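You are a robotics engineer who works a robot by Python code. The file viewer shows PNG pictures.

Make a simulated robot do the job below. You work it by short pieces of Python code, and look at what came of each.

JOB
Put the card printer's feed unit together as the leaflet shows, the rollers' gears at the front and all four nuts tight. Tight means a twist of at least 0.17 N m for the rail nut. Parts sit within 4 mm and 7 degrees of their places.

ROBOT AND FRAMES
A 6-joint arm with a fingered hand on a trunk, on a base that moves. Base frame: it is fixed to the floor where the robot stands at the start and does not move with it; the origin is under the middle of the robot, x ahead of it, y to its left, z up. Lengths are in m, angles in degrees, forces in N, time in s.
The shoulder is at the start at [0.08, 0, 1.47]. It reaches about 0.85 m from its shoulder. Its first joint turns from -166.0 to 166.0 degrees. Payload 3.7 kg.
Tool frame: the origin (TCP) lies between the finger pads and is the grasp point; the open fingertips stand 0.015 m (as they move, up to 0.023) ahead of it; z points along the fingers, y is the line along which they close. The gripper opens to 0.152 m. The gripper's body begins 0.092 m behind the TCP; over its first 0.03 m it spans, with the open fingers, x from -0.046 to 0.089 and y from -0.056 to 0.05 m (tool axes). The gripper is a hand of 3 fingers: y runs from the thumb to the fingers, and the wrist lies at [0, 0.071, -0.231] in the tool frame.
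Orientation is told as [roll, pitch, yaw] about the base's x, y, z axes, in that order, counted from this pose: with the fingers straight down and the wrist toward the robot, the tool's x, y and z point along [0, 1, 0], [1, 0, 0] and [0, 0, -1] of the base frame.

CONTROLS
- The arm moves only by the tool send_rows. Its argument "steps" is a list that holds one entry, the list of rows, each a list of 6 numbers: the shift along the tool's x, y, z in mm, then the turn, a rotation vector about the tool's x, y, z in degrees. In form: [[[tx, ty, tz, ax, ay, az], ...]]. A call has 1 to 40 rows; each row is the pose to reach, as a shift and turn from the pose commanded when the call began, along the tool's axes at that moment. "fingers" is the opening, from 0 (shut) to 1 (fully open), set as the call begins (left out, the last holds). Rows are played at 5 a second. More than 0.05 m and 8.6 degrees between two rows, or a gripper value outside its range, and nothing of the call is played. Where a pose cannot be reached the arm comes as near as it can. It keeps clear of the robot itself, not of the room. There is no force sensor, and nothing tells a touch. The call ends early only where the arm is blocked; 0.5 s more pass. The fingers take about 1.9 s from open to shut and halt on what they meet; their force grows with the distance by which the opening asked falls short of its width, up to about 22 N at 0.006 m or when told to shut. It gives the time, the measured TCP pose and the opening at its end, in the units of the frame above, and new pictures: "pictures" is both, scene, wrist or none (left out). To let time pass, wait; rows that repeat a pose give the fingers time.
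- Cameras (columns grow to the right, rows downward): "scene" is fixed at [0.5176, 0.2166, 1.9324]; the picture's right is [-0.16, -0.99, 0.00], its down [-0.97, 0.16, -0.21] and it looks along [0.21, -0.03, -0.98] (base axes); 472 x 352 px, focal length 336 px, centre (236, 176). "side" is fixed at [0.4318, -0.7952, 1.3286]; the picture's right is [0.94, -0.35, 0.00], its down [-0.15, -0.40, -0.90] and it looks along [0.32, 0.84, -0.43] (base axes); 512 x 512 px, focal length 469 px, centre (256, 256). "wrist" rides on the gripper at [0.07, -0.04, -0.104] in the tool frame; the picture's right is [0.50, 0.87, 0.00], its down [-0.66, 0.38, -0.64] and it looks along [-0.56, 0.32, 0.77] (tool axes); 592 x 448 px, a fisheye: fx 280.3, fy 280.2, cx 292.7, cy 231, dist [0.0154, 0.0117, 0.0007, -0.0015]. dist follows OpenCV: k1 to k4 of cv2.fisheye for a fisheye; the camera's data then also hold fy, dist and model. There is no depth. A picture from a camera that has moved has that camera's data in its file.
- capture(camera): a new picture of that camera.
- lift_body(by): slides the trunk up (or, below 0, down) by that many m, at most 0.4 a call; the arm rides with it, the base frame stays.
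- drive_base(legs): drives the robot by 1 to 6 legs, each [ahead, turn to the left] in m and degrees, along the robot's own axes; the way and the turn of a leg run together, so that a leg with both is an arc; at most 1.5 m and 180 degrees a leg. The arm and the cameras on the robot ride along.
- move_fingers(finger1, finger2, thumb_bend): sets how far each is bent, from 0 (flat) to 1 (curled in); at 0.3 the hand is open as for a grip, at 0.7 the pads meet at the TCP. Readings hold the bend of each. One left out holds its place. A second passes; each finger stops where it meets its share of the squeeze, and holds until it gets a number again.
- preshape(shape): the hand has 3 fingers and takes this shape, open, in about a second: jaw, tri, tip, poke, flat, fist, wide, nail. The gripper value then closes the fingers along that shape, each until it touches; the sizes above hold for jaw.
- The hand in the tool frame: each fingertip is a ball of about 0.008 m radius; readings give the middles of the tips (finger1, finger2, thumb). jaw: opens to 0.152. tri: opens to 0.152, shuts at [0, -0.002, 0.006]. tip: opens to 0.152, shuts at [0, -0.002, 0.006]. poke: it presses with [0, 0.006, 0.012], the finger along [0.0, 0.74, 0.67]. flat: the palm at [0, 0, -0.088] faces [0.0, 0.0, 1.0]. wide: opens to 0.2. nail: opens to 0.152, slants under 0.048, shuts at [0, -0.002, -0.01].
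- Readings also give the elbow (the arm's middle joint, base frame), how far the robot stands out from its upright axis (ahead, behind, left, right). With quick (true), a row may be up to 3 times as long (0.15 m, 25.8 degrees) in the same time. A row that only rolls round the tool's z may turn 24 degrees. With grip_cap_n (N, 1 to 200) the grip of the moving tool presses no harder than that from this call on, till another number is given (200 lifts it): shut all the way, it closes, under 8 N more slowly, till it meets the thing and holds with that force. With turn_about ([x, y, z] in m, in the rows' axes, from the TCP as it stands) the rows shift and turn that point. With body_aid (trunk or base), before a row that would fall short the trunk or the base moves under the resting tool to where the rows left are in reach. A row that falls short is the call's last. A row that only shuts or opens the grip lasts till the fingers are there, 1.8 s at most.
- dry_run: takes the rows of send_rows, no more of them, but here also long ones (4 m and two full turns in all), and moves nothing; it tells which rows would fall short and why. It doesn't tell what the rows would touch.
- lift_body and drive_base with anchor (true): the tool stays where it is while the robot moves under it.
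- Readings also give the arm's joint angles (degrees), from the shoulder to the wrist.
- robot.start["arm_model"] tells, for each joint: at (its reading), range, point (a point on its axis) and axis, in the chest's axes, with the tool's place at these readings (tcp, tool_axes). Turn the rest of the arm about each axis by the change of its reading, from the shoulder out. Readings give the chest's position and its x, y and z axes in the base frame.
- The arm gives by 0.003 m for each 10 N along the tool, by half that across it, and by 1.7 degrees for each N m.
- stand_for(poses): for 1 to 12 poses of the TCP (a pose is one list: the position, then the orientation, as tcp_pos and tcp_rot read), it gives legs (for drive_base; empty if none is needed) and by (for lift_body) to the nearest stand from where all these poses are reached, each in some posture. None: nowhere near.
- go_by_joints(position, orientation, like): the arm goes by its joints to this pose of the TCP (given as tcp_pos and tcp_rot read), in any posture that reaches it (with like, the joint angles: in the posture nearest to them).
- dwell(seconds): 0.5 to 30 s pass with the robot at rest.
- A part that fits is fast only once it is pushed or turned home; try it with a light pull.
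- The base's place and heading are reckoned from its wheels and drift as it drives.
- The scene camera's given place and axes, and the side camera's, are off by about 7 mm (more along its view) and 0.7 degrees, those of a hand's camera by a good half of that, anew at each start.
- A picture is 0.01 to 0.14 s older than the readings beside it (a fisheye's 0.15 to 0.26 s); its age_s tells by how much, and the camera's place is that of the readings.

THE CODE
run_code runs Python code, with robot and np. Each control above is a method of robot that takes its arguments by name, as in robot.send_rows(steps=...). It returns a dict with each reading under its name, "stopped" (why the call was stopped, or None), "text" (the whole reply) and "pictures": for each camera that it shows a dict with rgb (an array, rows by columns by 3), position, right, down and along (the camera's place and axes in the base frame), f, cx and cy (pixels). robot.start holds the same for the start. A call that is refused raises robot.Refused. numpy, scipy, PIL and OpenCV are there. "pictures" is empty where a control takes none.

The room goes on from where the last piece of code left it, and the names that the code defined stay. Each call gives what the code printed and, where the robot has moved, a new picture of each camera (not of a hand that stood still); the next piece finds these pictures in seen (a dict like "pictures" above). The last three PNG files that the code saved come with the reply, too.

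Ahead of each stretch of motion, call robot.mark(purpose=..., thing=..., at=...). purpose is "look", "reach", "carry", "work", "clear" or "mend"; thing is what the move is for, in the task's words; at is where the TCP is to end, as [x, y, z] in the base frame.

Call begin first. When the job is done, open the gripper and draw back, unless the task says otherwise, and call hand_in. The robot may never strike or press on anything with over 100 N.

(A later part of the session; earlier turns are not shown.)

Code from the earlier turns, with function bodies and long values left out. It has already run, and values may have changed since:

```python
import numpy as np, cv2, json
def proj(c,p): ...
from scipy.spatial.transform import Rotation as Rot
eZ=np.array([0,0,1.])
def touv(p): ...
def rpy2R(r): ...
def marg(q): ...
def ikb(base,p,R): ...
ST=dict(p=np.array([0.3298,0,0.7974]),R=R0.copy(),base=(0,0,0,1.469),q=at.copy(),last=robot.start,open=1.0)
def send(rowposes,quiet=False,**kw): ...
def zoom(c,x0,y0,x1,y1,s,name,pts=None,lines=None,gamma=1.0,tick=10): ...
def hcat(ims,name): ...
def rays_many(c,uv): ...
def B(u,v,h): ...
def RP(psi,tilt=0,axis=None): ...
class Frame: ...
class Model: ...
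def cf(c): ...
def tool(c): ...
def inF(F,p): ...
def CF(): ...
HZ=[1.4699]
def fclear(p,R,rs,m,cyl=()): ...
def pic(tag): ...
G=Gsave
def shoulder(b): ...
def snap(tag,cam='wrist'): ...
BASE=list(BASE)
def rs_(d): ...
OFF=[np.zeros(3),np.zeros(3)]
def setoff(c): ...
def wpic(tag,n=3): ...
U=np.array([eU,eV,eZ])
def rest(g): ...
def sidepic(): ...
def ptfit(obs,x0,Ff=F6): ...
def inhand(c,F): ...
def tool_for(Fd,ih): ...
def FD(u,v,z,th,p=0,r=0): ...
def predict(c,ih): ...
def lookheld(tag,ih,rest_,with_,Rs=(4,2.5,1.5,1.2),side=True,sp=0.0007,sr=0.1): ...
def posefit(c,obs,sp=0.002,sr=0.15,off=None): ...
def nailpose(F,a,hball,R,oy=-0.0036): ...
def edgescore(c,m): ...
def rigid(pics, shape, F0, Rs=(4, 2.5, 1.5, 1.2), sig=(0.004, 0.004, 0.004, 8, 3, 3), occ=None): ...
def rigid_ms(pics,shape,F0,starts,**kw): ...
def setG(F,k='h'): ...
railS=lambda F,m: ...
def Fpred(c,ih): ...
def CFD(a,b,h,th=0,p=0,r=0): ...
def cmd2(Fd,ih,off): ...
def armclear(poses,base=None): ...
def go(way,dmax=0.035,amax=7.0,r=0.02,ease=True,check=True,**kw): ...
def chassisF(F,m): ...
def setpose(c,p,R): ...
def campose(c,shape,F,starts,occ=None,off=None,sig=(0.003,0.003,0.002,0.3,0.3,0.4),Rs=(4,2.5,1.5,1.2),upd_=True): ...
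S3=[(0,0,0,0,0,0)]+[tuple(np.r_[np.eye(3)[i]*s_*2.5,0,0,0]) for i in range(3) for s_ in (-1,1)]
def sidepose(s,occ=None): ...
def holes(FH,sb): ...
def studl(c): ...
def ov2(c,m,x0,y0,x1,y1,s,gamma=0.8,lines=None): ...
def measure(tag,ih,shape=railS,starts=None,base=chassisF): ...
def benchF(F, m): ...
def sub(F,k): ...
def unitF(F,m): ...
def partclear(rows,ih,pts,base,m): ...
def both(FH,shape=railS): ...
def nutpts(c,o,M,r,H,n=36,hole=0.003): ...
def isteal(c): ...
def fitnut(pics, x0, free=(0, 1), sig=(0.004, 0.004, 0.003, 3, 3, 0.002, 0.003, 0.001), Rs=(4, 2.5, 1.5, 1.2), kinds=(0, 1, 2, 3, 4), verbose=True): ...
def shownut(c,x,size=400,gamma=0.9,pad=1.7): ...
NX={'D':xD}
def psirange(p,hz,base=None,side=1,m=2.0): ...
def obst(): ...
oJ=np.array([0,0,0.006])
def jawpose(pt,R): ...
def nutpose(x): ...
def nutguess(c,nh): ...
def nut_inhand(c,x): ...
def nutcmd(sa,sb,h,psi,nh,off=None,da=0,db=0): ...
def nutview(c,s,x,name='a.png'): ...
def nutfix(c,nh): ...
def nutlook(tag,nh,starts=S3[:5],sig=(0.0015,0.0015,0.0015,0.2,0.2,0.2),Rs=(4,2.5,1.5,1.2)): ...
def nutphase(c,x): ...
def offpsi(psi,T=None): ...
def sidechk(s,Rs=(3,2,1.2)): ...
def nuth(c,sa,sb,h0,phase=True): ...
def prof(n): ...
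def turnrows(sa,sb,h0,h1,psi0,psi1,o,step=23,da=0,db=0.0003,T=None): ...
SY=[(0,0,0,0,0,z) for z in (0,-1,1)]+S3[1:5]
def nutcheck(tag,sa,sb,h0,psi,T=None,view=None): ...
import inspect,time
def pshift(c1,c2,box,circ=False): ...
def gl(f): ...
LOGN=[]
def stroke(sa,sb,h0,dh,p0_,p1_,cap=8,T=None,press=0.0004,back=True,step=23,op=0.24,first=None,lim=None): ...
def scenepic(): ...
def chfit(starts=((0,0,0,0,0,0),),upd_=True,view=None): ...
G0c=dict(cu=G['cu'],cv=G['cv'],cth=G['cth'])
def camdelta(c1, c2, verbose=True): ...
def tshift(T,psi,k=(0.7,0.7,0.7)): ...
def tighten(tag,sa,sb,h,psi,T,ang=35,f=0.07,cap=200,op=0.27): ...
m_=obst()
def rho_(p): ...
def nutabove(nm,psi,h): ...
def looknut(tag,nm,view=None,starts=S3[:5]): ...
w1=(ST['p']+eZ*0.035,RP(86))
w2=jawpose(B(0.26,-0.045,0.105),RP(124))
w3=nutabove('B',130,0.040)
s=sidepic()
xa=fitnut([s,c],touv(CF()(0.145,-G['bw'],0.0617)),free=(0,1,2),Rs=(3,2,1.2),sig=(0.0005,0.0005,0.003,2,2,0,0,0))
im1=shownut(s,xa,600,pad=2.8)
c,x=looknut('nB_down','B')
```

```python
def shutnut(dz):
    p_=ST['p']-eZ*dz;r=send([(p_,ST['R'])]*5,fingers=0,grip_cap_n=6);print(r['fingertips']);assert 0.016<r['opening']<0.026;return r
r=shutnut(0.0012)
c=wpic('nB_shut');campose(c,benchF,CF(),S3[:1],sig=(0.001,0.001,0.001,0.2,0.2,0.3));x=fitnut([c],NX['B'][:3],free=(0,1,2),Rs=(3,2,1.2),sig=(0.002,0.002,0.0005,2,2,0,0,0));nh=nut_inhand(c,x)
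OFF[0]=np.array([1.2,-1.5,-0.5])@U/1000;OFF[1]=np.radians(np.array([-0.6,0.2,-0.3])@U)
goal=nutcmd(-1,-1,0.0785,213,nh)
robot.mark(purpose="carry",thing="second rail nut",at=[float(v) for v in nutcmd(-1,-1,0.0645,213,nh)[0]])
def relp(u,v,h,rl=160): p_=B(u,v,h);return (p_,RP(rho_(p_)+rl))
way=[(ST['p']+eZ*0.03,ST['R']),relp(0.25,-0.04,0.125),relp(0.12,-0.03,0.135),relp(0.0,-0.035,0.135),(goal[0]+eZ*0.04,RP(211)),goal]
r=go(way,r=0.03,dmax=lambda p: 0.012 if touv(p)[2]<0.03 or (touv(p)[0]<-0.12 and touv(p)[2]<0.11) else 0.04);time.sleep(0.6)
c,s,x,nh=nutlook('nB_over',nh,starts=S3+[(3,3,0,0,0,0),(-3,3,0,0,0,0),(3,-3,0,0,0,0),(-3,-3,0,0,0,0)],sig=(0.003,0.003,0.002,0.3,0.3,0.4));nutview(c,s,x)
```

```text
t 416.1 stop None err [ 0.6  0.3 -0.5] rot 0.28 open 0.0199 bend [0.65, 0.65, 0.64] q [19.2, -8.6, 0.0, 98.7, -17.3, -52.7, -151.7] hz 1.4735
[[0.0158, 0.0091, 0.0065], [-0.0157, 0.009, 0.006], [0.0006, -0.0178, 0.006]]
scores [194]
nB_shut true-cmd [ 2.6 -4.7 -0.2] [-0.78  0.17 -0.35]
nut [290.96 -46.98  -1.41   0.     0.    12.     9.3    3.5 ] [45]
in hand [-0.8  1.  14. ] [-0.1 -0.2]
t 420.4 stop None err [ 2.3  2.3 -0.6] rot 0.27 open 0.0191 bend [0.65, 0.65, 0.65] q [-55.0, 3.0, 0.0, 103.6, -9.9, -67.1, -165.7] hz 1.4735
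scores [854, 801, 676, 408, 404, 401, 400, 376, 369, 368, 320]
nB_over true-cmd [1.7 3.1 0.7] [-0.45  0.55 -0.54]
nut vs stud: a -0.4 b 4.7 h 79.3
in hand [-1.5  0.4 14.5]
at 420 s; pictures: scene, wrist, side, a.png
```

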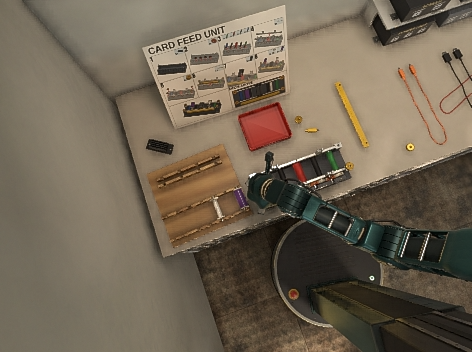

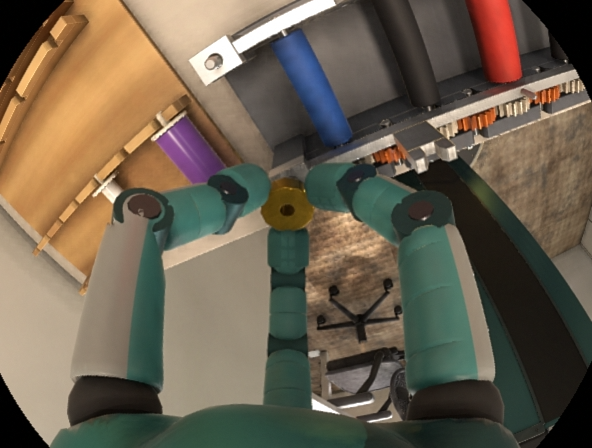

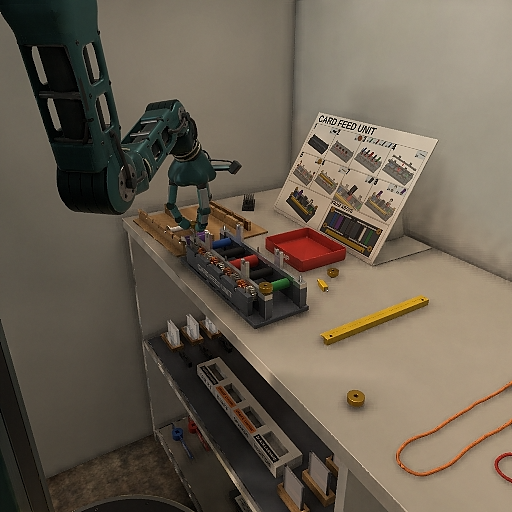

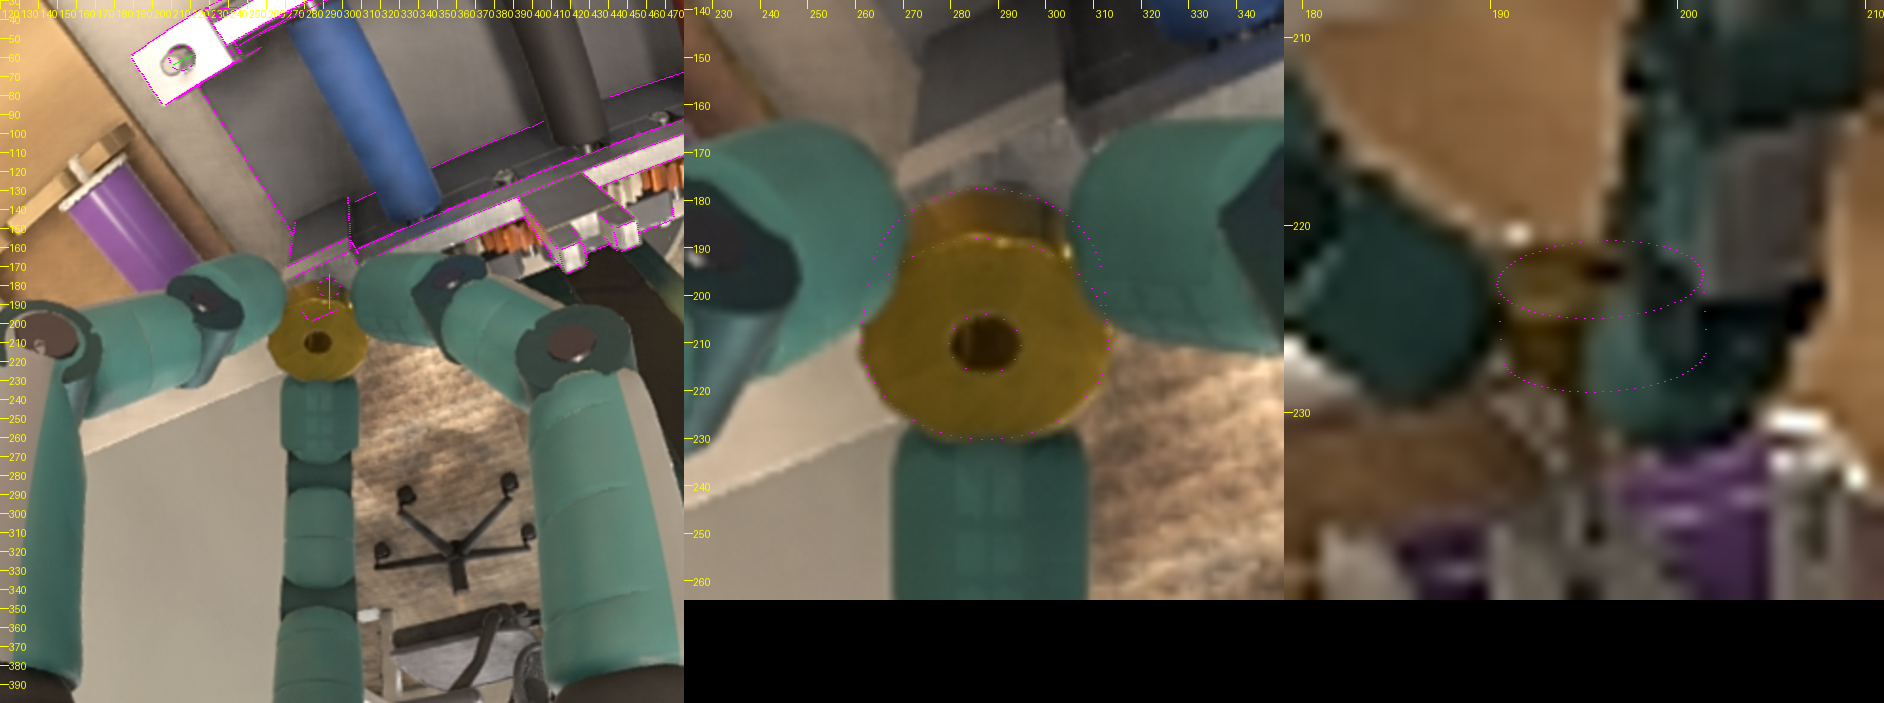

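```python
nh=(np.array([-1.2,0.6,14.2])/1000,np.array([0,0,-1.]))
r=go([nutcmd(-1,-1,0.0745,213,nh)],dmax=0.004);time.sleep(0.7)
c,s,x,nh2=nutlook('nB_a',nh);nutview(c,s,x)
```

```text
t 421.7 stop None err [1.8 1.  0.5] rot 0.22 open 0.0192 bend [0.65, 0.65, 0.65] q [-55.7, 2.6, 0.0, 103.1, -10.2, -66.8, -165.5] hz 1.4735
scores [829, 826, 818, 696, 406]
nB_a true-cmd [1.6 3.4 1. ] [-0.13  0.41 -0.27]
nut vs stud: a -0.9 b -0.6 h 73.5
in hand [-2.5  1.  15.4]
at 422 s; pictures: scene, wrist, side, a.png
```

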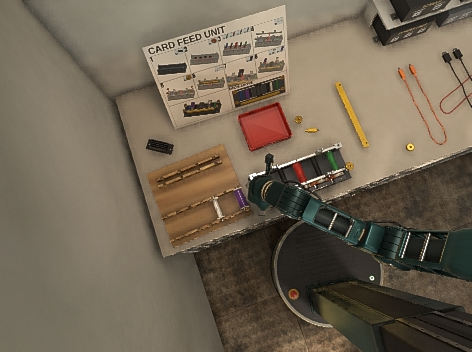

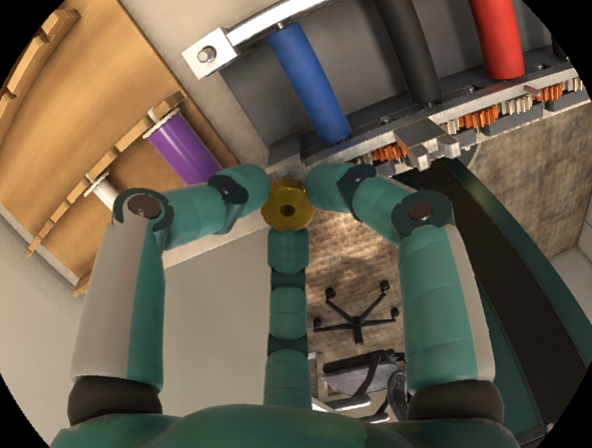

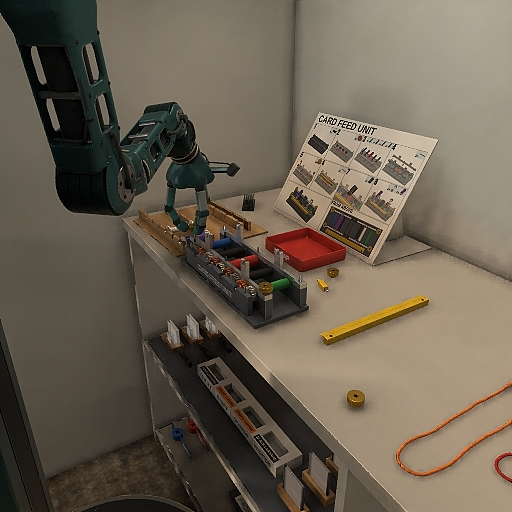

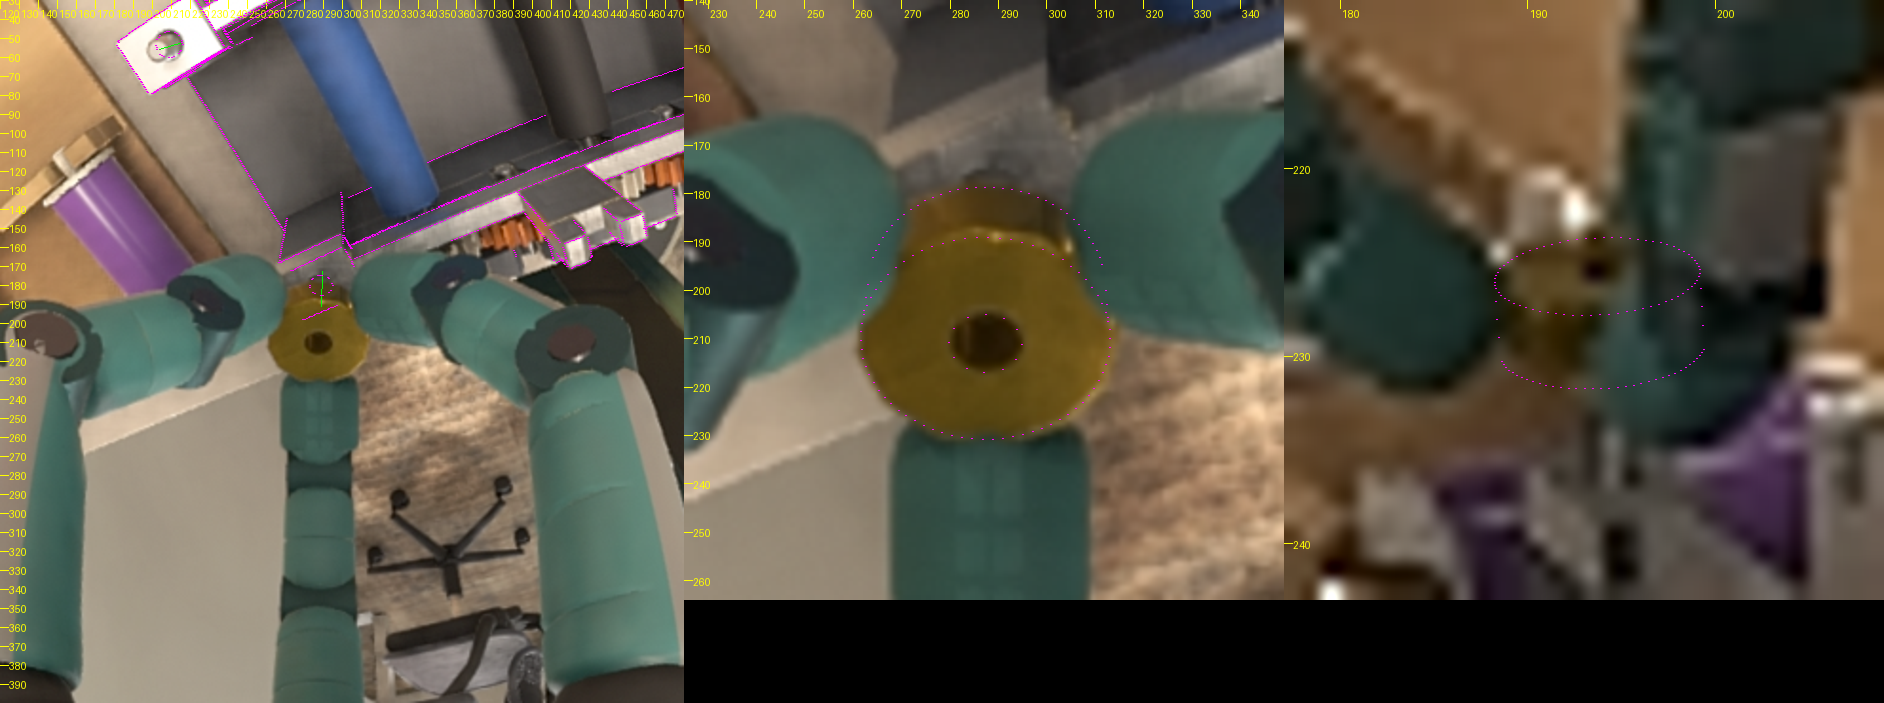

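```python
def holepix(c,g=(287,210),R_=9):
    a=c['rgb'].astype(float);yy,xx=np.mgrid[:448,:592];g=np.array(g,float)
    for i in range(3):
        d=np.hypot(xx+.5-g[0],(yy+.5-g[1])*1.15);rim=np.median(a[...,0][(d>10)&(d<14)]);w_2=np.clip((rim*0.82-a[...,0])/(rim*0.15),0,1)*(d<R_+1);g=np.array([(w_2*(xx+.5)).sum(),(w_2*(yy+.5)).sum()])/w_2.sum()
    return g
Fold=Frame(G0c['cu'],G0c['cv'],G0c['cth'],G['dz'])
for t,h in (('nA_pull',0.0636),('nA_d',0.0645),('nA_t1b',0.0643),('nA5',0.0636),('nA_r2',0.0641),('nA_r1',0.0643)):
    c_=pic(t)
    if 'd' not in c_: continue
    p_,R_=tool(c_);g=holepix(c_);cc_=cf(c_);D=rays_many(cc_,g[None])[0];o=np.array(cc_['position']);top=Fold(0.145,-G['bw'],h+0.0093);X=o+D*((top[2]-o[2])/D[2])
    print(t,g.round(2),'stud axis in tool',(R_.T@(Fold(0.145,-G['bw'],h)-p_)*1000).round(1),'hole ray at that h vs stud',(U@(X-top)*1000).round(1),np.round(np.array(c_['last']['fingertips'])[:,:2].mean(0)*1000,1))
for t in ('nB_shut','nB_over','nB_a'):
    c_=pic(t);p_,R_=tool(c_);g=holepix(c_);cc_=cf(c_);D=R_.T@rays_many(cc_,g[None])[0];o=R_.T@(np.array(cc_['position'])-p_)
    print(t,g.round(2),[((o+D*(z-0.0093-o[2])/D[2])[:2]*1000).round(1) for z in (0.012,0.013,0.014,0.015)],np.round(np.array(c_['last']['fingertips'])[:,:2].mean(0)*1000,1))
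```

```text
nA_pull [287.56 209.23] stud axis in tool [-0.   0.5 12.9] hole ray at that h vs stud [0.4 0.7 0. ] [0.6 0. ]
nA_d [288.62 212.97] stud axis in tool [-1.   1.5 12.2] hole ray at that h vs stud [0.2 0.5 0. ] [0.4 0.3]
nA_t1b [288.28 212.82] stud axis in tool [-0.7  0.5 12.9] hole ray at that h vs stud [-0.5  0.9  0. ] [ 0.4 -0.1]
nA5 [287.59 210.43] stud axis in tool [ 0.2  0.5 11.8] hole ray at that h vs stud [0.3 0.7 0. ] [ 0.  -0.4]
nA_r2 [287.74 209.84] stud axis in tool [-0.   0.5 12.5] hole ray at that h vs stud [0.3 0.6 0. ] [-0.6  0.1]
nA_r1 [288.89 210.83] stud axis in tool [ 0.2  0.9 11.7] hole ray at that h vs stud [0.3 0.4 0. ] [-0.2  0. ]
nB_shut [288.19 209.62] [array([ 0.7, -0.2]), array([0. , 0.2]), array([-0.6,  0.5]), array([-1.2,  0.9])] [0.2 0.1]
nB_over [287.34 210.51] [array([ 0.1, -0.3]), array([-0.6,  0.1]), array([-1.2,  0.4]), array([-1.9,  0.8])] [0.1 0.1]
nB_a [287.54 210.73] [array([-0. , -0.1]), array([-0.7,  0.2]), array([-1.3,  0.6]), array([-1.9,  0.9])] [0.1 0.1]
at 422 s; pictures: none, as the robot has not moved
```

```python
def nutin(c,lat=(-0.0007,0.0002)):
    p_,R_=tool(c);g=holepix(c);cc_=cf(c);D=R_.T@rays_many(cc_,g[None])[0];o=R_.T@(np.array(cc_['position'])-p_)
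    m=np.array(c['last']['fingertips'])[:,:2].mean(0)*0.5+np.array(lat);t=(m-o[:2])@D[:2]/(D[:2]@D[:2]);X=o+D*t;X[2]+=0.0093
    q=inF(CF(),p_+R_@X);print(c['tag'],'hole px',g.round(2),'in hand',(X*1000).round(1),'vs stud a %.1f b %.1f h %.1f'%((q[0]-np.sign(q[0])*0.145)*1e3,(q[1]-np.sign(q[1])*G['bw'])*1e3,q[2]*1e3));return (X,np.array([0,0,-1.])),q
def held(tag,starts=S3[:5],sig=(0.0015,0.0015,0.0015,0.2,0.2,0.3)):
    time.sleep(0.6);c=wpic(tag);campose(c,benchF,CF(),starts,sig=sig);nh,q=nutin(c);return c,nh,q
nh,q=nutin(pic('nB_a'))
r=go([nutcmd(-1,-1,0.0745,213,nh,db=0.0003),nutcmd(-1,-1,0.0708,213,nh,db=0.0003)],dmax=0.002,r=0.001)
c,nh2,q=held('nB_b')
if q[2]<0.0722:
    r=go([nutcmd(-1,-1,0.0645,213,nh2,db=0.0003)],dmax=0.0025);c,nh3,q=held('nB_c')
hcat([zoom(pic(t),235,150,345,250,5.5,None,gamma=0.7) for t in ['nB_a','nB_b',c['tag']]],'a.png')
```

```text
nB_a hole px [287.54 210.73] in hand [-0.7  0.2 13. ] vs stud a 0.2 b 1.0 h 75.9
t 423.2 stop None err [0.4 1.9 2.5] rot 0.28 open 0.0198 bend [0.65, 0.65, 0.65] q [-55.6, 2.7, 0.0, 102.3, -10.2, -66.3, -164.8] hz 1.4735
scores [839, 838, 836, 660, 477]
nB_b true-cmd [1.1 3.2 1.9] [-0.25  0.33 -0.46]
nB_b hole px [287.8  210.97] in hand [-0.6  0.3 12.8] vs stud a -0.4 b 0.0 h 71.9
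t 424.7 stop None err [1.5 0.7 2.7] rot 0.43 open 0.0199 bend [0.65, 0.65, 0.65] q [-55.6, 2.5, 0.0, 101.0, -10.4, -64.7, -164.5] hz 1.4736
scores [818, 811, 622, 611, 457]
nB_c true-cmd [1.2 3.2 2.4] [-0.31  0.26 -0.69]
nB_c hole px [287.85 211.11] in hand [-0.6  0.3 12.7] vs stud a 0.2 b 0.3 h 65.1
at 425 s; pictures: scene, wrist, side, a.png
```

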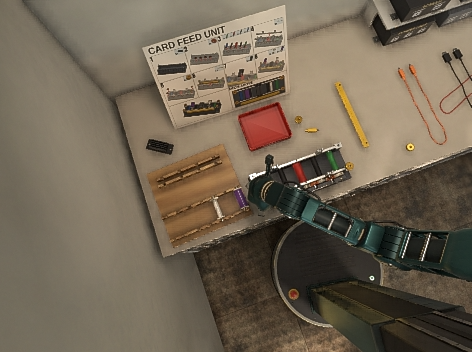

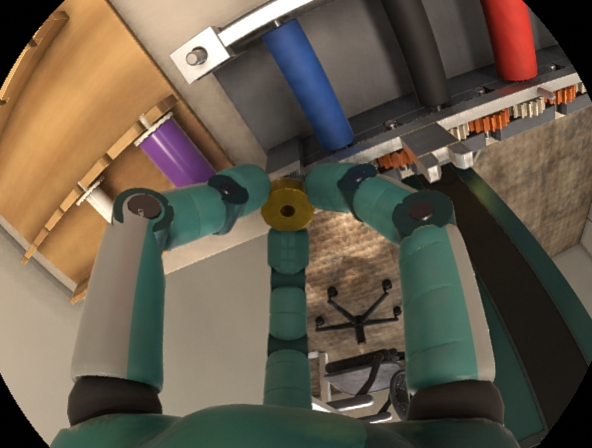

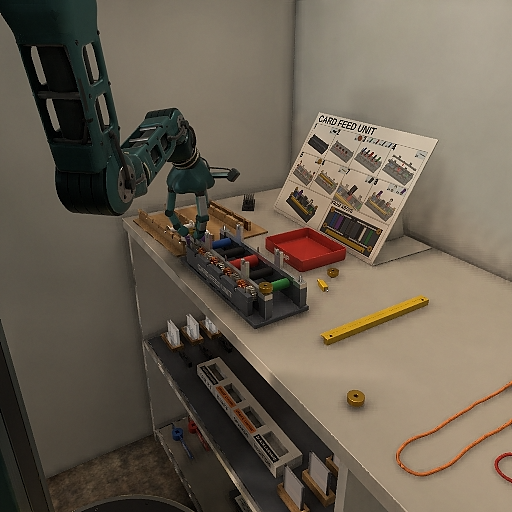

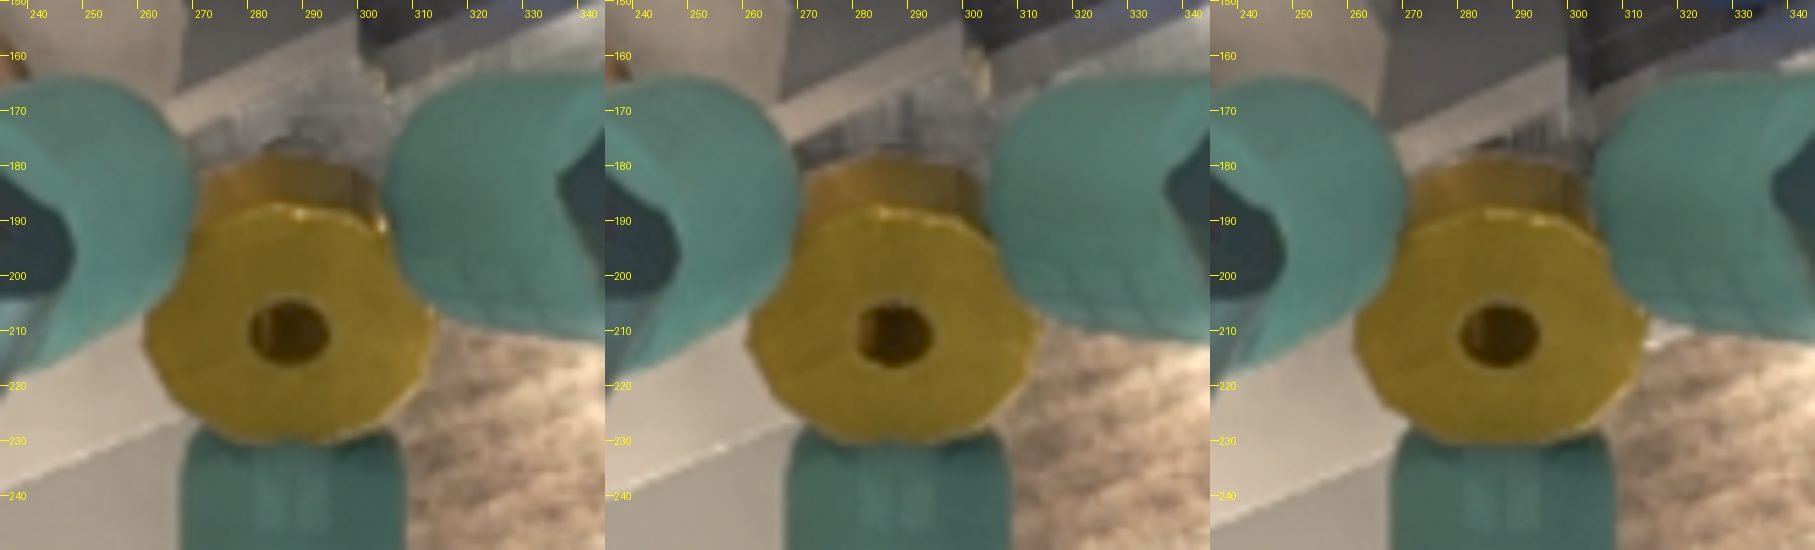

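```python
oN_=np.array([-0.0005,0.0003,0.0129])
def Tconst(z=None):
    o=np.r_[U@OFF[0]*1000,np.degrees(U@OFF[1])]
    if z is not None: o[2]=z
    return {0:o.copy(),300:o.copy()}
def stroke(sa,sb,h0,dh,p0_,p1_,cap=8,T=None,press=0.0003,back=True,step=23,op=0.24,first=None):
    r=send([first or (ST['p'],ST['R'])]+turnrows(sa,sb,h0-press,h0-dh-press,p0_,p1_,oN_,T=T,step=step),fingers=0,grip_cap_n=cap,quiet=True);t1=r['fingertips'];o1=r['opening']
    assert not r['stopped'];e=np.degrees(Rot.from_matrix(rpy2R(r['tcp_rot'])@ST['R'].T).as_rotvec())[2];ep=U@(np.array(r['tcp_pos'])-ST['p'])*1000
    LOGN.append((sa,sb,h0,cap,e,ep,t1));snap('sk%d'%len(LOGN))
    if back:
        r=send([(ST['p'],ST['R'])]+turnrows(sa,sb,h0-dh,h0-dh,p1_,p0_,oN_,T=T),fingers=op,quiet=True);assert not r['stopped']
    rr=np.hypot(*np.array(t1)[:,:2].T)*1000
    print(len(LOGN),'t',r['time_s'],'held',o1,'tips r',rr.round(1),'z',[t[2] for t in t1],'yaw err %.2f'%e,'err',ep.round(1),'back err',(U@(np.array(r['tcp_pos'])-ST['p'])*1000).round(1));return e,ep
def nutcheck(tag,sa,sb,h0,psi,T,view=None):
    time.sleep(0.5);OFF[0],OFF[1]=offpsi(psi,T);c=wpic(tag);campose(c,benchF,CF(),SY,sig=(0.0015,0.0015,0.0015,0.2,0.2,0.7))
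    x,h,h2=nuth(c,sa,sb,h0);p_,R_=tool(c);print('stud axis in tool',(R_.T@(CF()(sa*0.145,sb*G['bw']+0.0003,h)-p_)*1000).round(1),'hole px',holepix(c,proj(cf(c),np.array([B(*x[:3])+eZ*0.0093]))[0]).round(1))
    if view: s=sidepic();nutview(c,s,x,view)
    return c,x,h,h2
TB=Tconst(1.6)
robot.mark(purpose="work",thing="second rail nut (front left)",at=[float(v) for v in ST['p']])
first=turnrows(-1,-1,0.0640,0.0640,213,213.01,oN_,T=TB)[-1];print((ST['R'].T@(first[0]-ST['p'])*1000).round(1))
stroke(-1,-1,0.0643,0.0002,213,116,T=TB,first=first,step=16)
c,x,hb,h2=nutcheck('nB1',-1,-1,0.0643,213,TB,view='a.png')
c_=pic('sk%d'%len(LOGN));campose(c_,benchF,CF(),SY,sig=(0.002,0.002,0.0015,0.2,0.2,1.0),upd_=False);nutin(c_);
```

```text
[-0.2 -0.1  0.1]
8 t 429.6 held 0.0198 tips r [18.  18.1 17.8] z [0.0065, 0.006, 0.006] yaw err -0.11 err [-0.4  2.9  2.6] back err [-1.2  1.4  1.8]
scores [835, 835, 833, 831, 831, 620, 492]
nB1 true-cmd [0.9 3.  1.5] [-0.05  0.49 -0.94]
nut h 64.34 | free fit a -0.1 b 0.8 h 64.7 | phase 5.0 (0.11)
stud axis in tool [-0.2  0.4 12.6] hole px [288.6 211.1]
scores [764, 764, 757, 733, 699, 490, 415]
sk8 true-cmd [1.3 2.7 2.1] [-0.28 -0.2  -0.28]
sk8 hole px [287.15 212.02] in hand [-0.7  0.1 12. ] vs stud a 0.3 b 0.1 h 65.1
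at 430 s; pictures: scene, wrist, side, a.png
```

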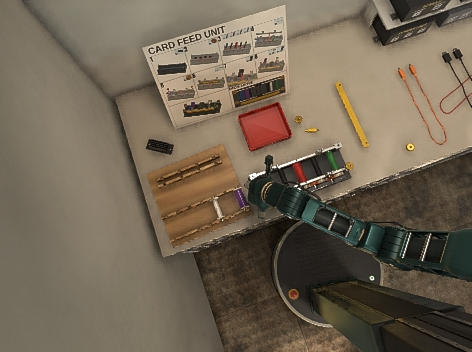

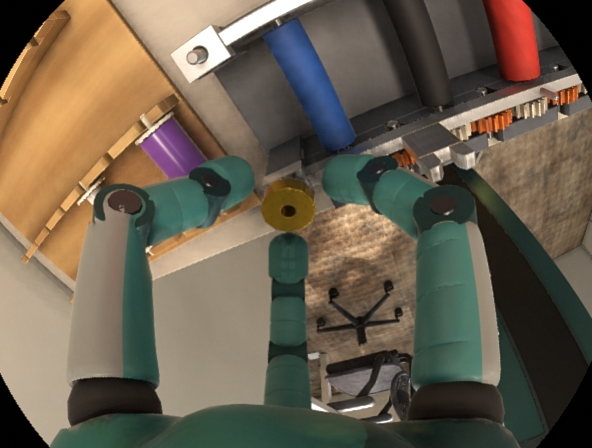

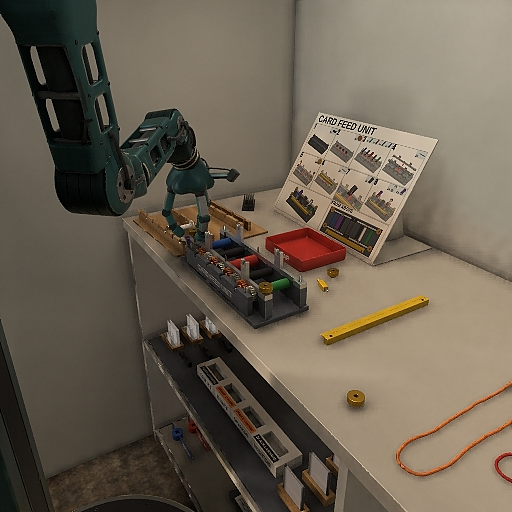

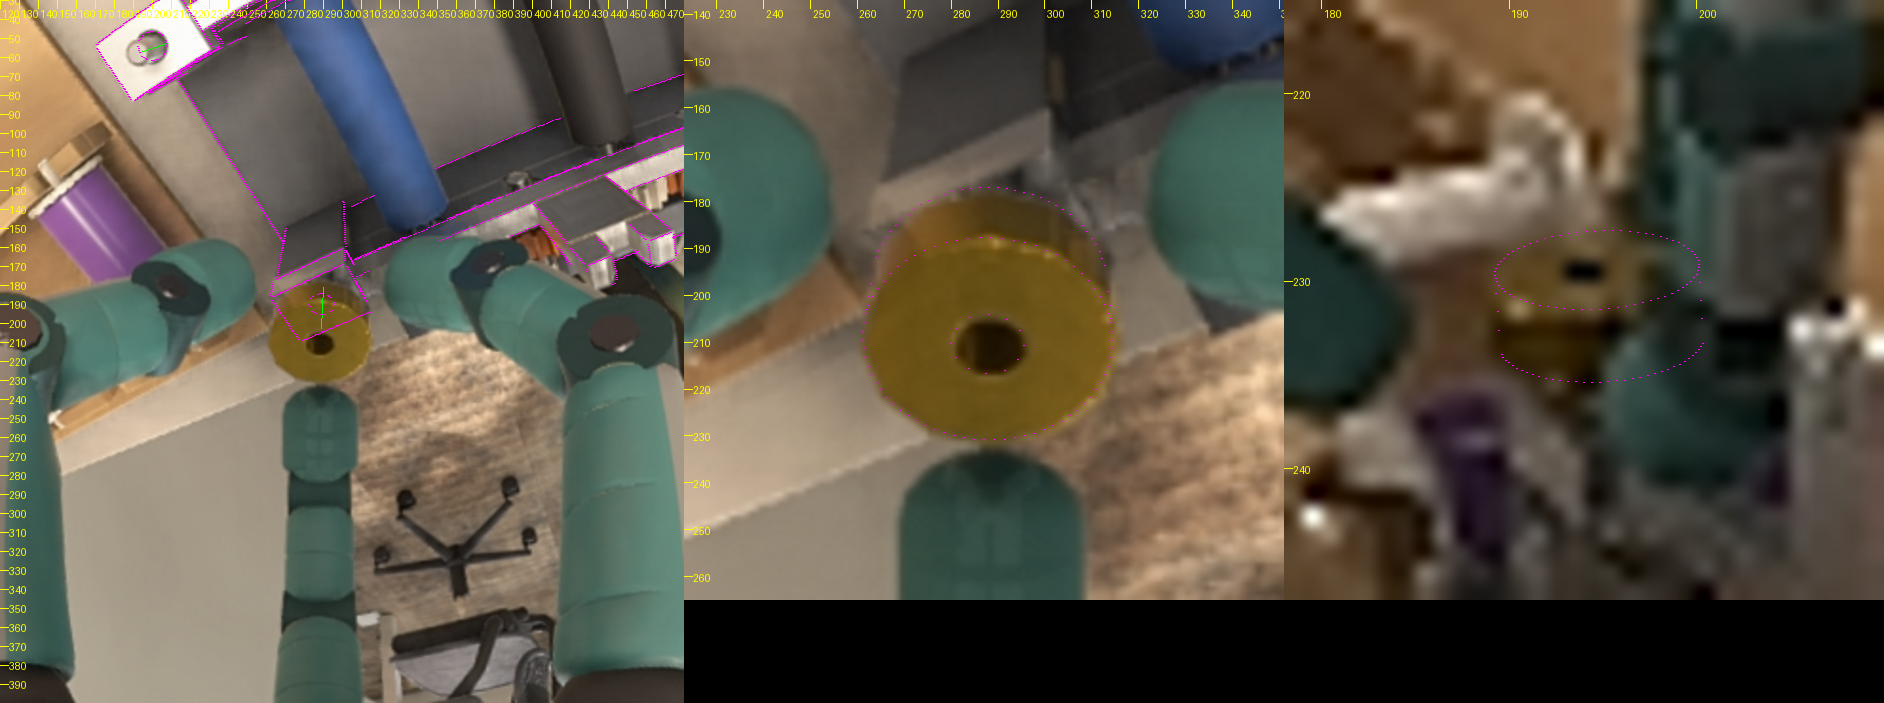

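```python
TB=Tconst(1.7);h_=0.0643
for k in range(5):
    stroke(-1,-1,h_,0.0002,213 if k==0 else 214,115,T=TB) if k else stroke(-1,-1,h_,0.0002,214,115,T=TB);h_-=0.0002
c,x,hb,h2=nutcheck('nB6',-1,-1,h_,214,TB,view='a.png')
```

```text
9 t 434.9 held 0.0188 tips r [17.5 18.  17.8] z [0.0059, 0.006, 0.0065] yaw err -0.25 err [-1.4  3.   2. ] back err [-1.2  1.8  2.2]
10 t 440.3 held 0.0205 tips r [16.9 17.1 18.4] z [0.0065, 0.0067, 0.0064] yaw err -0.05 err [-2.1  2.4  0.3] back err [-1.7  1.4  1.6]
11 t 445.6 held 0.0205 tips r [17.1 17.6 18.1] z [0.0056, 0.0061, 0.0061] yaw err -0.05 err [-1.1  4.   0.7] back err [-0.6  3.   0.6]
12 t 451.0 held 0.0196 tips r [18.8 17.9 17.7] z [0.0058, 0.0064, 0.0056] yaw err -0.45 err [-1.   3.3  1.1] back err [-1.6  2.1  1.1]
13 t 456.2 held 0.0196 tips r [17.4 18.2 18.3] z [0.0067, 0.0061, 0.0065] yaw err -0.15 err [0.2 2.2 1. ] back err [-0.7  2.7  1.7]
scores [872, 872, 858, 820, 605, 500, 487]
nB6 true-cmd [1.  3.3 1.6] [-0.16  0.28 -2.  ]
nut h 62.96 | free fit a -0.3 b -0.4 h 62.1 | phase 2.9 (0.12)
stud axis in tool [-0.8  0.4 13.2] hole px [288.4 211.4]
at 456 s; pictures: scene, wrist, side, a.png
```

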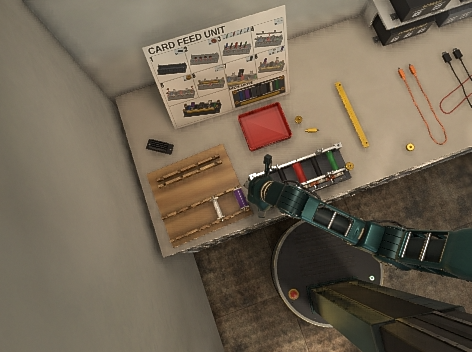

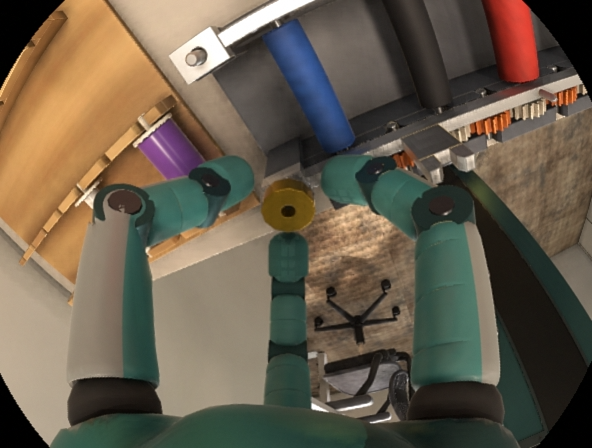

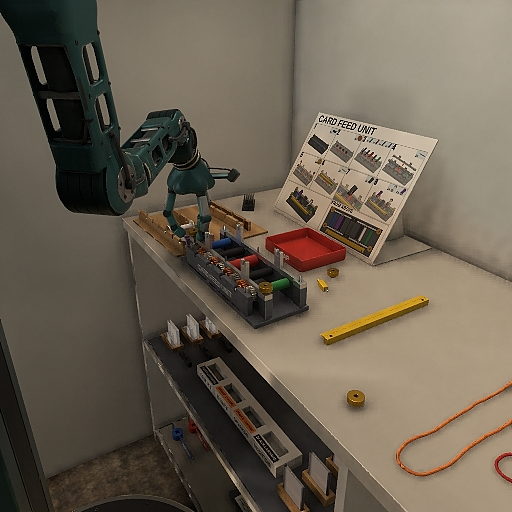

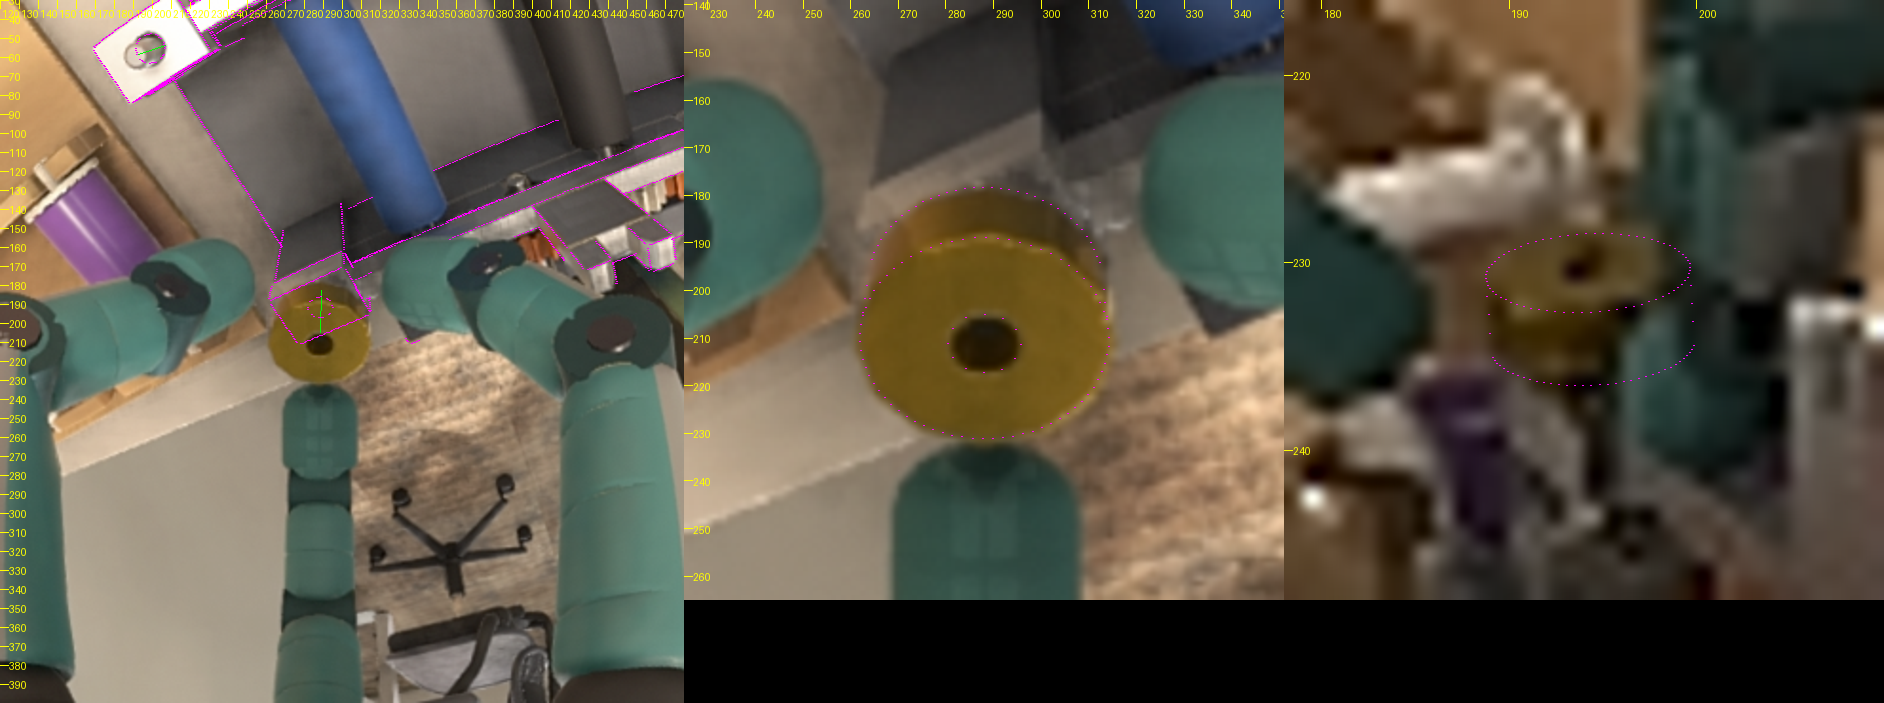

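```python
for k_ in TB: TB[k_][5]=-0.5;TB[k_][3:5]=[-0.2,0.3]
def phase_at(tag,sa,sb,h,psi,T,wait=0.3):
    time.sleep(wait);c=wpic(tag);campose(c,benchF,CF(),SY[:3],off=offpsi(psi,T),sig=(0.0015,0.0015,0.0015,0.2,0.2,0.7),upd_=False)
    x,h1,h2=nuth(c,sa,sb,h);return nutphase(c,x)[0],h1,c
def rundown(nm,sa,sb,h,hi,lo,T,n,ph,nfree=0):
    for k in range(n):
        stroke(sa,sb,max(h,0.0625),0.0002 if h>0.0625 else 0,hi,lo,T=T);h-=(hi-lo)/360*0.0008
        if k<nfree-1: continue
        p2,h1,c=phase_at('%s_%d'%(nm,len(LOGN)),sa,sb,h,hi,T)
        if ph is not None and k>=nfree:
            d=(ph-p2-(hi-lo-2)+15)%30-15;print('   shortfall mod 30: %.1f'%d)
            if abs(d)>5.5 or abs(LOGN[-1][5][:2]-np.median([L[5][:2] for L in LOGN[-5:]],0)).max()>3.5: ph=p2;break
        ph=p2
    return h,ph
h_,ph=rundown('nB',-1,-1,0.0630,213,115,TB,6,None,nfree=3)
```

```text
14 t 461.5 held 0.0202 tips r [17.7 18.  18.2] z [0.006, 0.0059, 0.0061] yaw err -0.31 err [-0.7  3.   1. ] back err [-0.   1.7  2. ]
15 t 466.5 held 0.0183 tips r [18.  18.2 17. ] z [0.0063, 0.0066, 0.0051] yaw err -0.41 err [-0.8  2.2  1.9] back err [-1.1  2.8  2. ]
16 t 471.7 held 0.0179 tips r [17.4 18.  17.5] z [0.0066, 0.0059, 0.0064] yaw err -0.31 err [-0.1  3.5  1.5] back err [-1.4  2.   3.2]
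scores [847, 847, 847]
nB_16 true-cmd [1.3 3.6 1.7] [-0.14  0.59 -0.74]
nut h 62.09 | free fit a -0.9 b -0.5 h 61.0 | phase 15.0 (0.10)
17 t 477.1 held 0.0219 tips r [18.6 17.7 18. ] z [0.0046, 0.0065, 0.0047] yaw err -0.31 err [-2.2  3.3  1.2] back err [-1.1  3.4  1.1]
scores [837, 837, 836]
nB_17 true-cmd [0.8 4.2 1.5] [-0.27  0.44 -1.02]
nut h 61.97 | free fit a 0.1 b 0.5 h 62.2 | phase 10.3 (0.15)
   shortfall mod 30: -1.3
18 t 482.8 held 0.0192 tips r [17.9 18.2 17.4] z [0.0048, 0.0058, 0.0072] yaw err -0.41 err [0.1 4.3 2.1] back err [0.7 3.7 2.3]
scores [827, 826, 715]
nB_18 true-cmd [1.5 4.1 2.2] [-0.33  0.48 -0.4 ]
nut h 61.92 | free fit a -0.2 b -0.0 h 61.6 | phase 11.5 (0.09)
   shortfall mod 30: -7.2
at 483 s; pictures: scene, wrist, side
```

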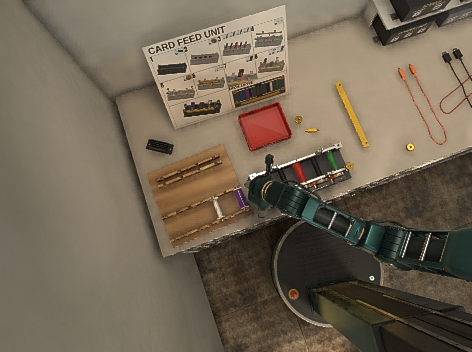

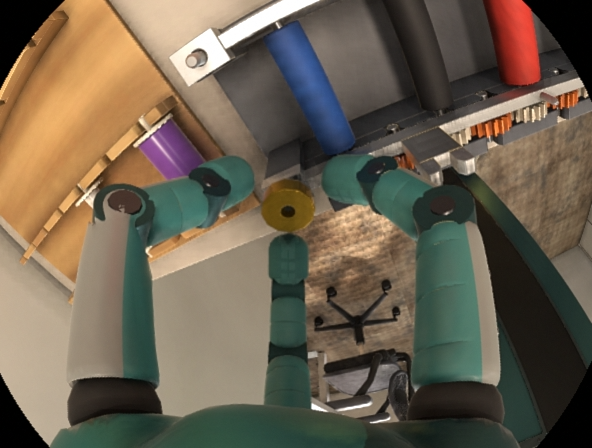

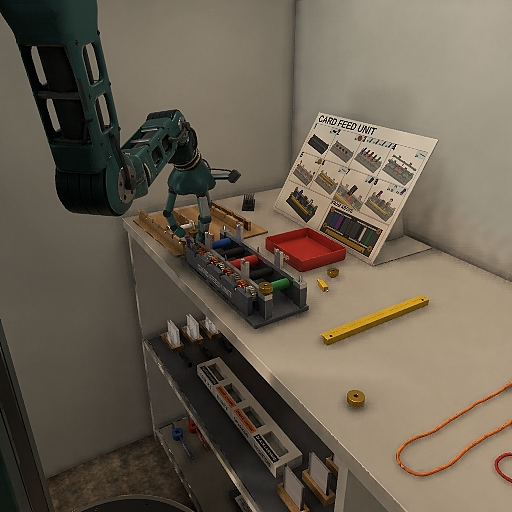

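```python
def tighten2(tag,sa,sb,h,psi,lo,T,ph,f=0.07,op=0.27,stepa=20):
    slip=0;k=0;rows=[(ST['p'],ST['R'])]*3;kw=dict(fingers=f,grip_cap_n=200);ph=ph-2
    while psi-stepa>=lo-0.1 and slip<18:
        r=send(rows+turnrows(sa,sb,h,h,psi,psi-stepa,oN_,T=T,step=8),quiet=True,**kw);assert not r['stopped'];rows=[];kw={};psi-=stepa;k+=1
        p2,h1,c1=phase_at('%s_%d'%(tag,k),sa,sb,0.0619,psi,T,wait=0.4);t=(ph-p2+5)%30-5;slip+=max(0,stepa-t) if stepa-t>4 else 0;ph=p2
        print('  psi',psi,'nut turned %.1f'%t,'slip %.1f'%slip,'tips r',(np.hypot(*np.array(r['fingertips'])[:,:2].T)*1000).round(1),[t_[2] for t_ in r['fingertips']],'err',(U@(np.array(r['tcp_pos'])-ST['p'])*1000).round(1))
    if slip<18: return psi,False
    r=send([(ST['p'],ST['R'])],fingers=op,quiet=True);p2,h1,c2=phase_at(tag+'_un',sa,sb,0.0619,psi,T,wait=0.8);setoff(c2)
    y=camdelta(c1,c2);p_,R_=tool(c1);rr=U@(CF()(sa*0.145,sb*G['bw'],h)-p_)
    Fh=-(U@y[:3])*3.3;M=-y[5]/1.7;print('moment at TCP %.2f, about the nut %.2f N m'%(M,M-(rr[0]*Fh[1]-rr[1]*Fh[0])))
    hcat([zoom(k_,215,140,365,280,5,None,gamma=0.7) for k_ in (c1,c2)],'a.png');return psi,True
robot.mark(purpose="work",thing="second rail nut (front left), tighten",at=[float(v) for v in ST['p']])
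psi,ok=tighten2('nB_t',-1,-1,0.0622,213,113,TB,ph);print(psi,ok)
```

```text
scores [770, 770, 698]
nB_t_1 true-cmd [2.3 2.7 0.5] [-0.33  0.41 -0.11]
nut h 61.45 | free fit a -0.8 b -0.1 h 60.5 | phase 20.9 (0.14)
  psi 193 nut turned 18.5 slip 0.0 tips r [16.4 16.9 18.7] [0.0051, 0.0054, 0.0048] err [-0.6  2.   0.4]
scores [739, 739, 728]
nB_t_2 true-cmd [2.1 2.5 0.5] [-0.62 -0.03 -0.37]
nut h 61.57 | free fit a -1.1 b 0.3 h 60.4 | phase 1.3 (0.05)
  psi 173 nut turned 19.7 slip 0.0 tips r [16.4 16.9 16.9] [0.0051, 0.0054, 0.0047] err [-1.   2.   0.5]
scores [697, 695, 692]
nB_t_3 true-cmd [1.9 2.4 1. ] [-0.64 -0.05 -0.41]
nut h 61.73 | free fit a -0.0 b 0.5 h 61.7 | phase 8.4 (0.16)
  psi 153 nut turned 22.8 slip 0.0 tips r [16.4 16.9 16.9] [0.0051, 0.0054, 0.0047] err [0.2 1.9 1.4]
scores [614, 613, 360]
nB_t_4 true-cmd [1.3 2.3 0.7] [-0.69  0.02 -0.56]
nut h 61.89 | free fit a 0.1 b 0.6 h 62.0 | phase 19.1 (0.13)
  psi 133 nut turned 19.4 slip 0.0 tips r [16.4 16.9 16.9] [0.0051, 0.0054, 0.0047] err [-0.2  2.2  1.4]
scores [779, 776, 691]
nB_t_5 true-cmd [0.8 1.8 0.8] [-0.54 -0.05 -0.41]
nut h 61.83 | free fit a -0.0 b 0.5 h 61.7 | phase 3.1 (0.10)
  psi 113 nut turned 16.0 slip 4.0 tips r [16.4 16.9 16.9] [0.0051, 0.0054, 0.0047] err [-0.7  2.9  1.2]
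113 False
at 491 s; pictures: scene, wrist, side
```

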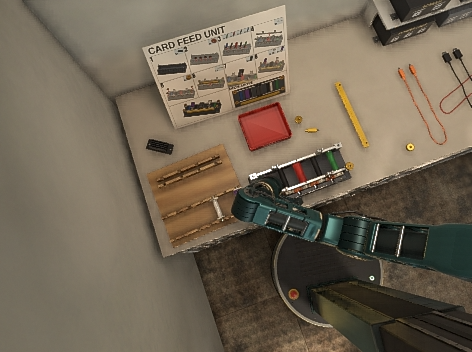

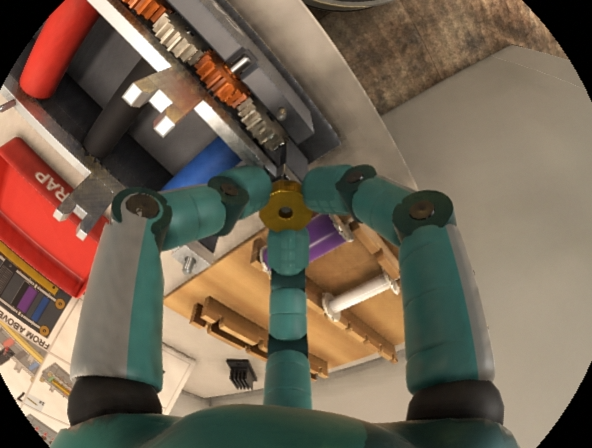

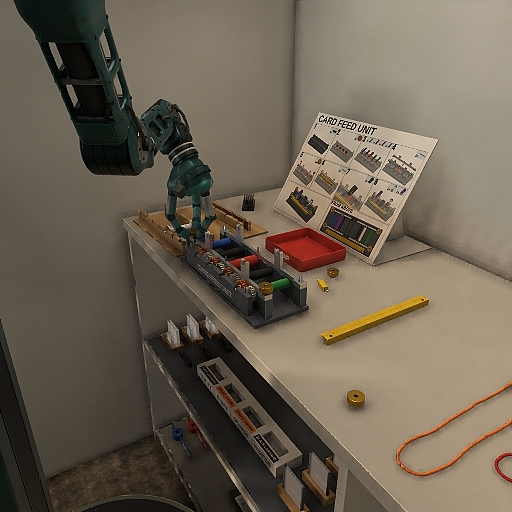

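```python
def windback(sa,sb,h,lo,hi,T,op=0.24,measure=None):
    if measure is not None:
        r=send([(ST['p'],ST['R'])],fingers=op,quiet=True);time.sleep(0.6);c2=wpic('wb');camdelta(measure,c2)
        return send(turnrows(sa,sb,h,h,lo,hi,oN_,T=T),quiet=True)
    return send([(ST['p'],ST['R'])]+turnrows(sa,sb,h,h,lo,hi,oN_,T=T),fingers=op,quiet=True)
windback(-1,-1,0.0622,113,213,TB,measure=pic('nB_t_5'));ph,h1,c=phase_at('nB_w',-1,-1,0.0619,213,TB,wait=0.5)
psi,ok=tighten2('nB_u',-1,-1,0.0622,213,113,TB,ph);print(psi,ok)
```

```text
hand moved [ 1.41 -0.64  2.03] turn [-0.033  0.056 -0.133] 161 res 0.21
scores [279, 269, 267]
nB_w true-cmd [ 0.9  1.9 -0.2] [-0.27 -0.1   0.66]
nut h 60.07 | free fit a 0.1 b -0.5 h 59.1 | phase 3.7 (0.31)
scores [332, 324, 317]
nB_u_1 true-cmd [0.6 3.1 1.4] [-0.06  0.6  -0.07]
nut h 62.16 | free fit a -0.4 b 0.4 h 61.6 | phase 0.2 (0.80)
  psi 193 nut turned 1.5 slip 18.5 tips r [14.  11.2 22.1] [0.0051, 0.0036, 0.0062] err [-1.8 -2.2 -0.6]
scores [666, 488, 459]
nB_u_un true-cmd [1.7 1.1 1.7] [-0.51  0.33 -0.32]
nut h 61.90 | free fit a -0.5 b 1.0 h 62.0 | phase 27.8 (0.16)
hand moved [1.27 4.62 1.76] turn [-0.073 -0.472 -1.118] 86 res 0.21
moment at TCP 0.66, about the nut 0.66 N m
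193 True
at 499 s; pictures: scene, wrist, side, a.png
```

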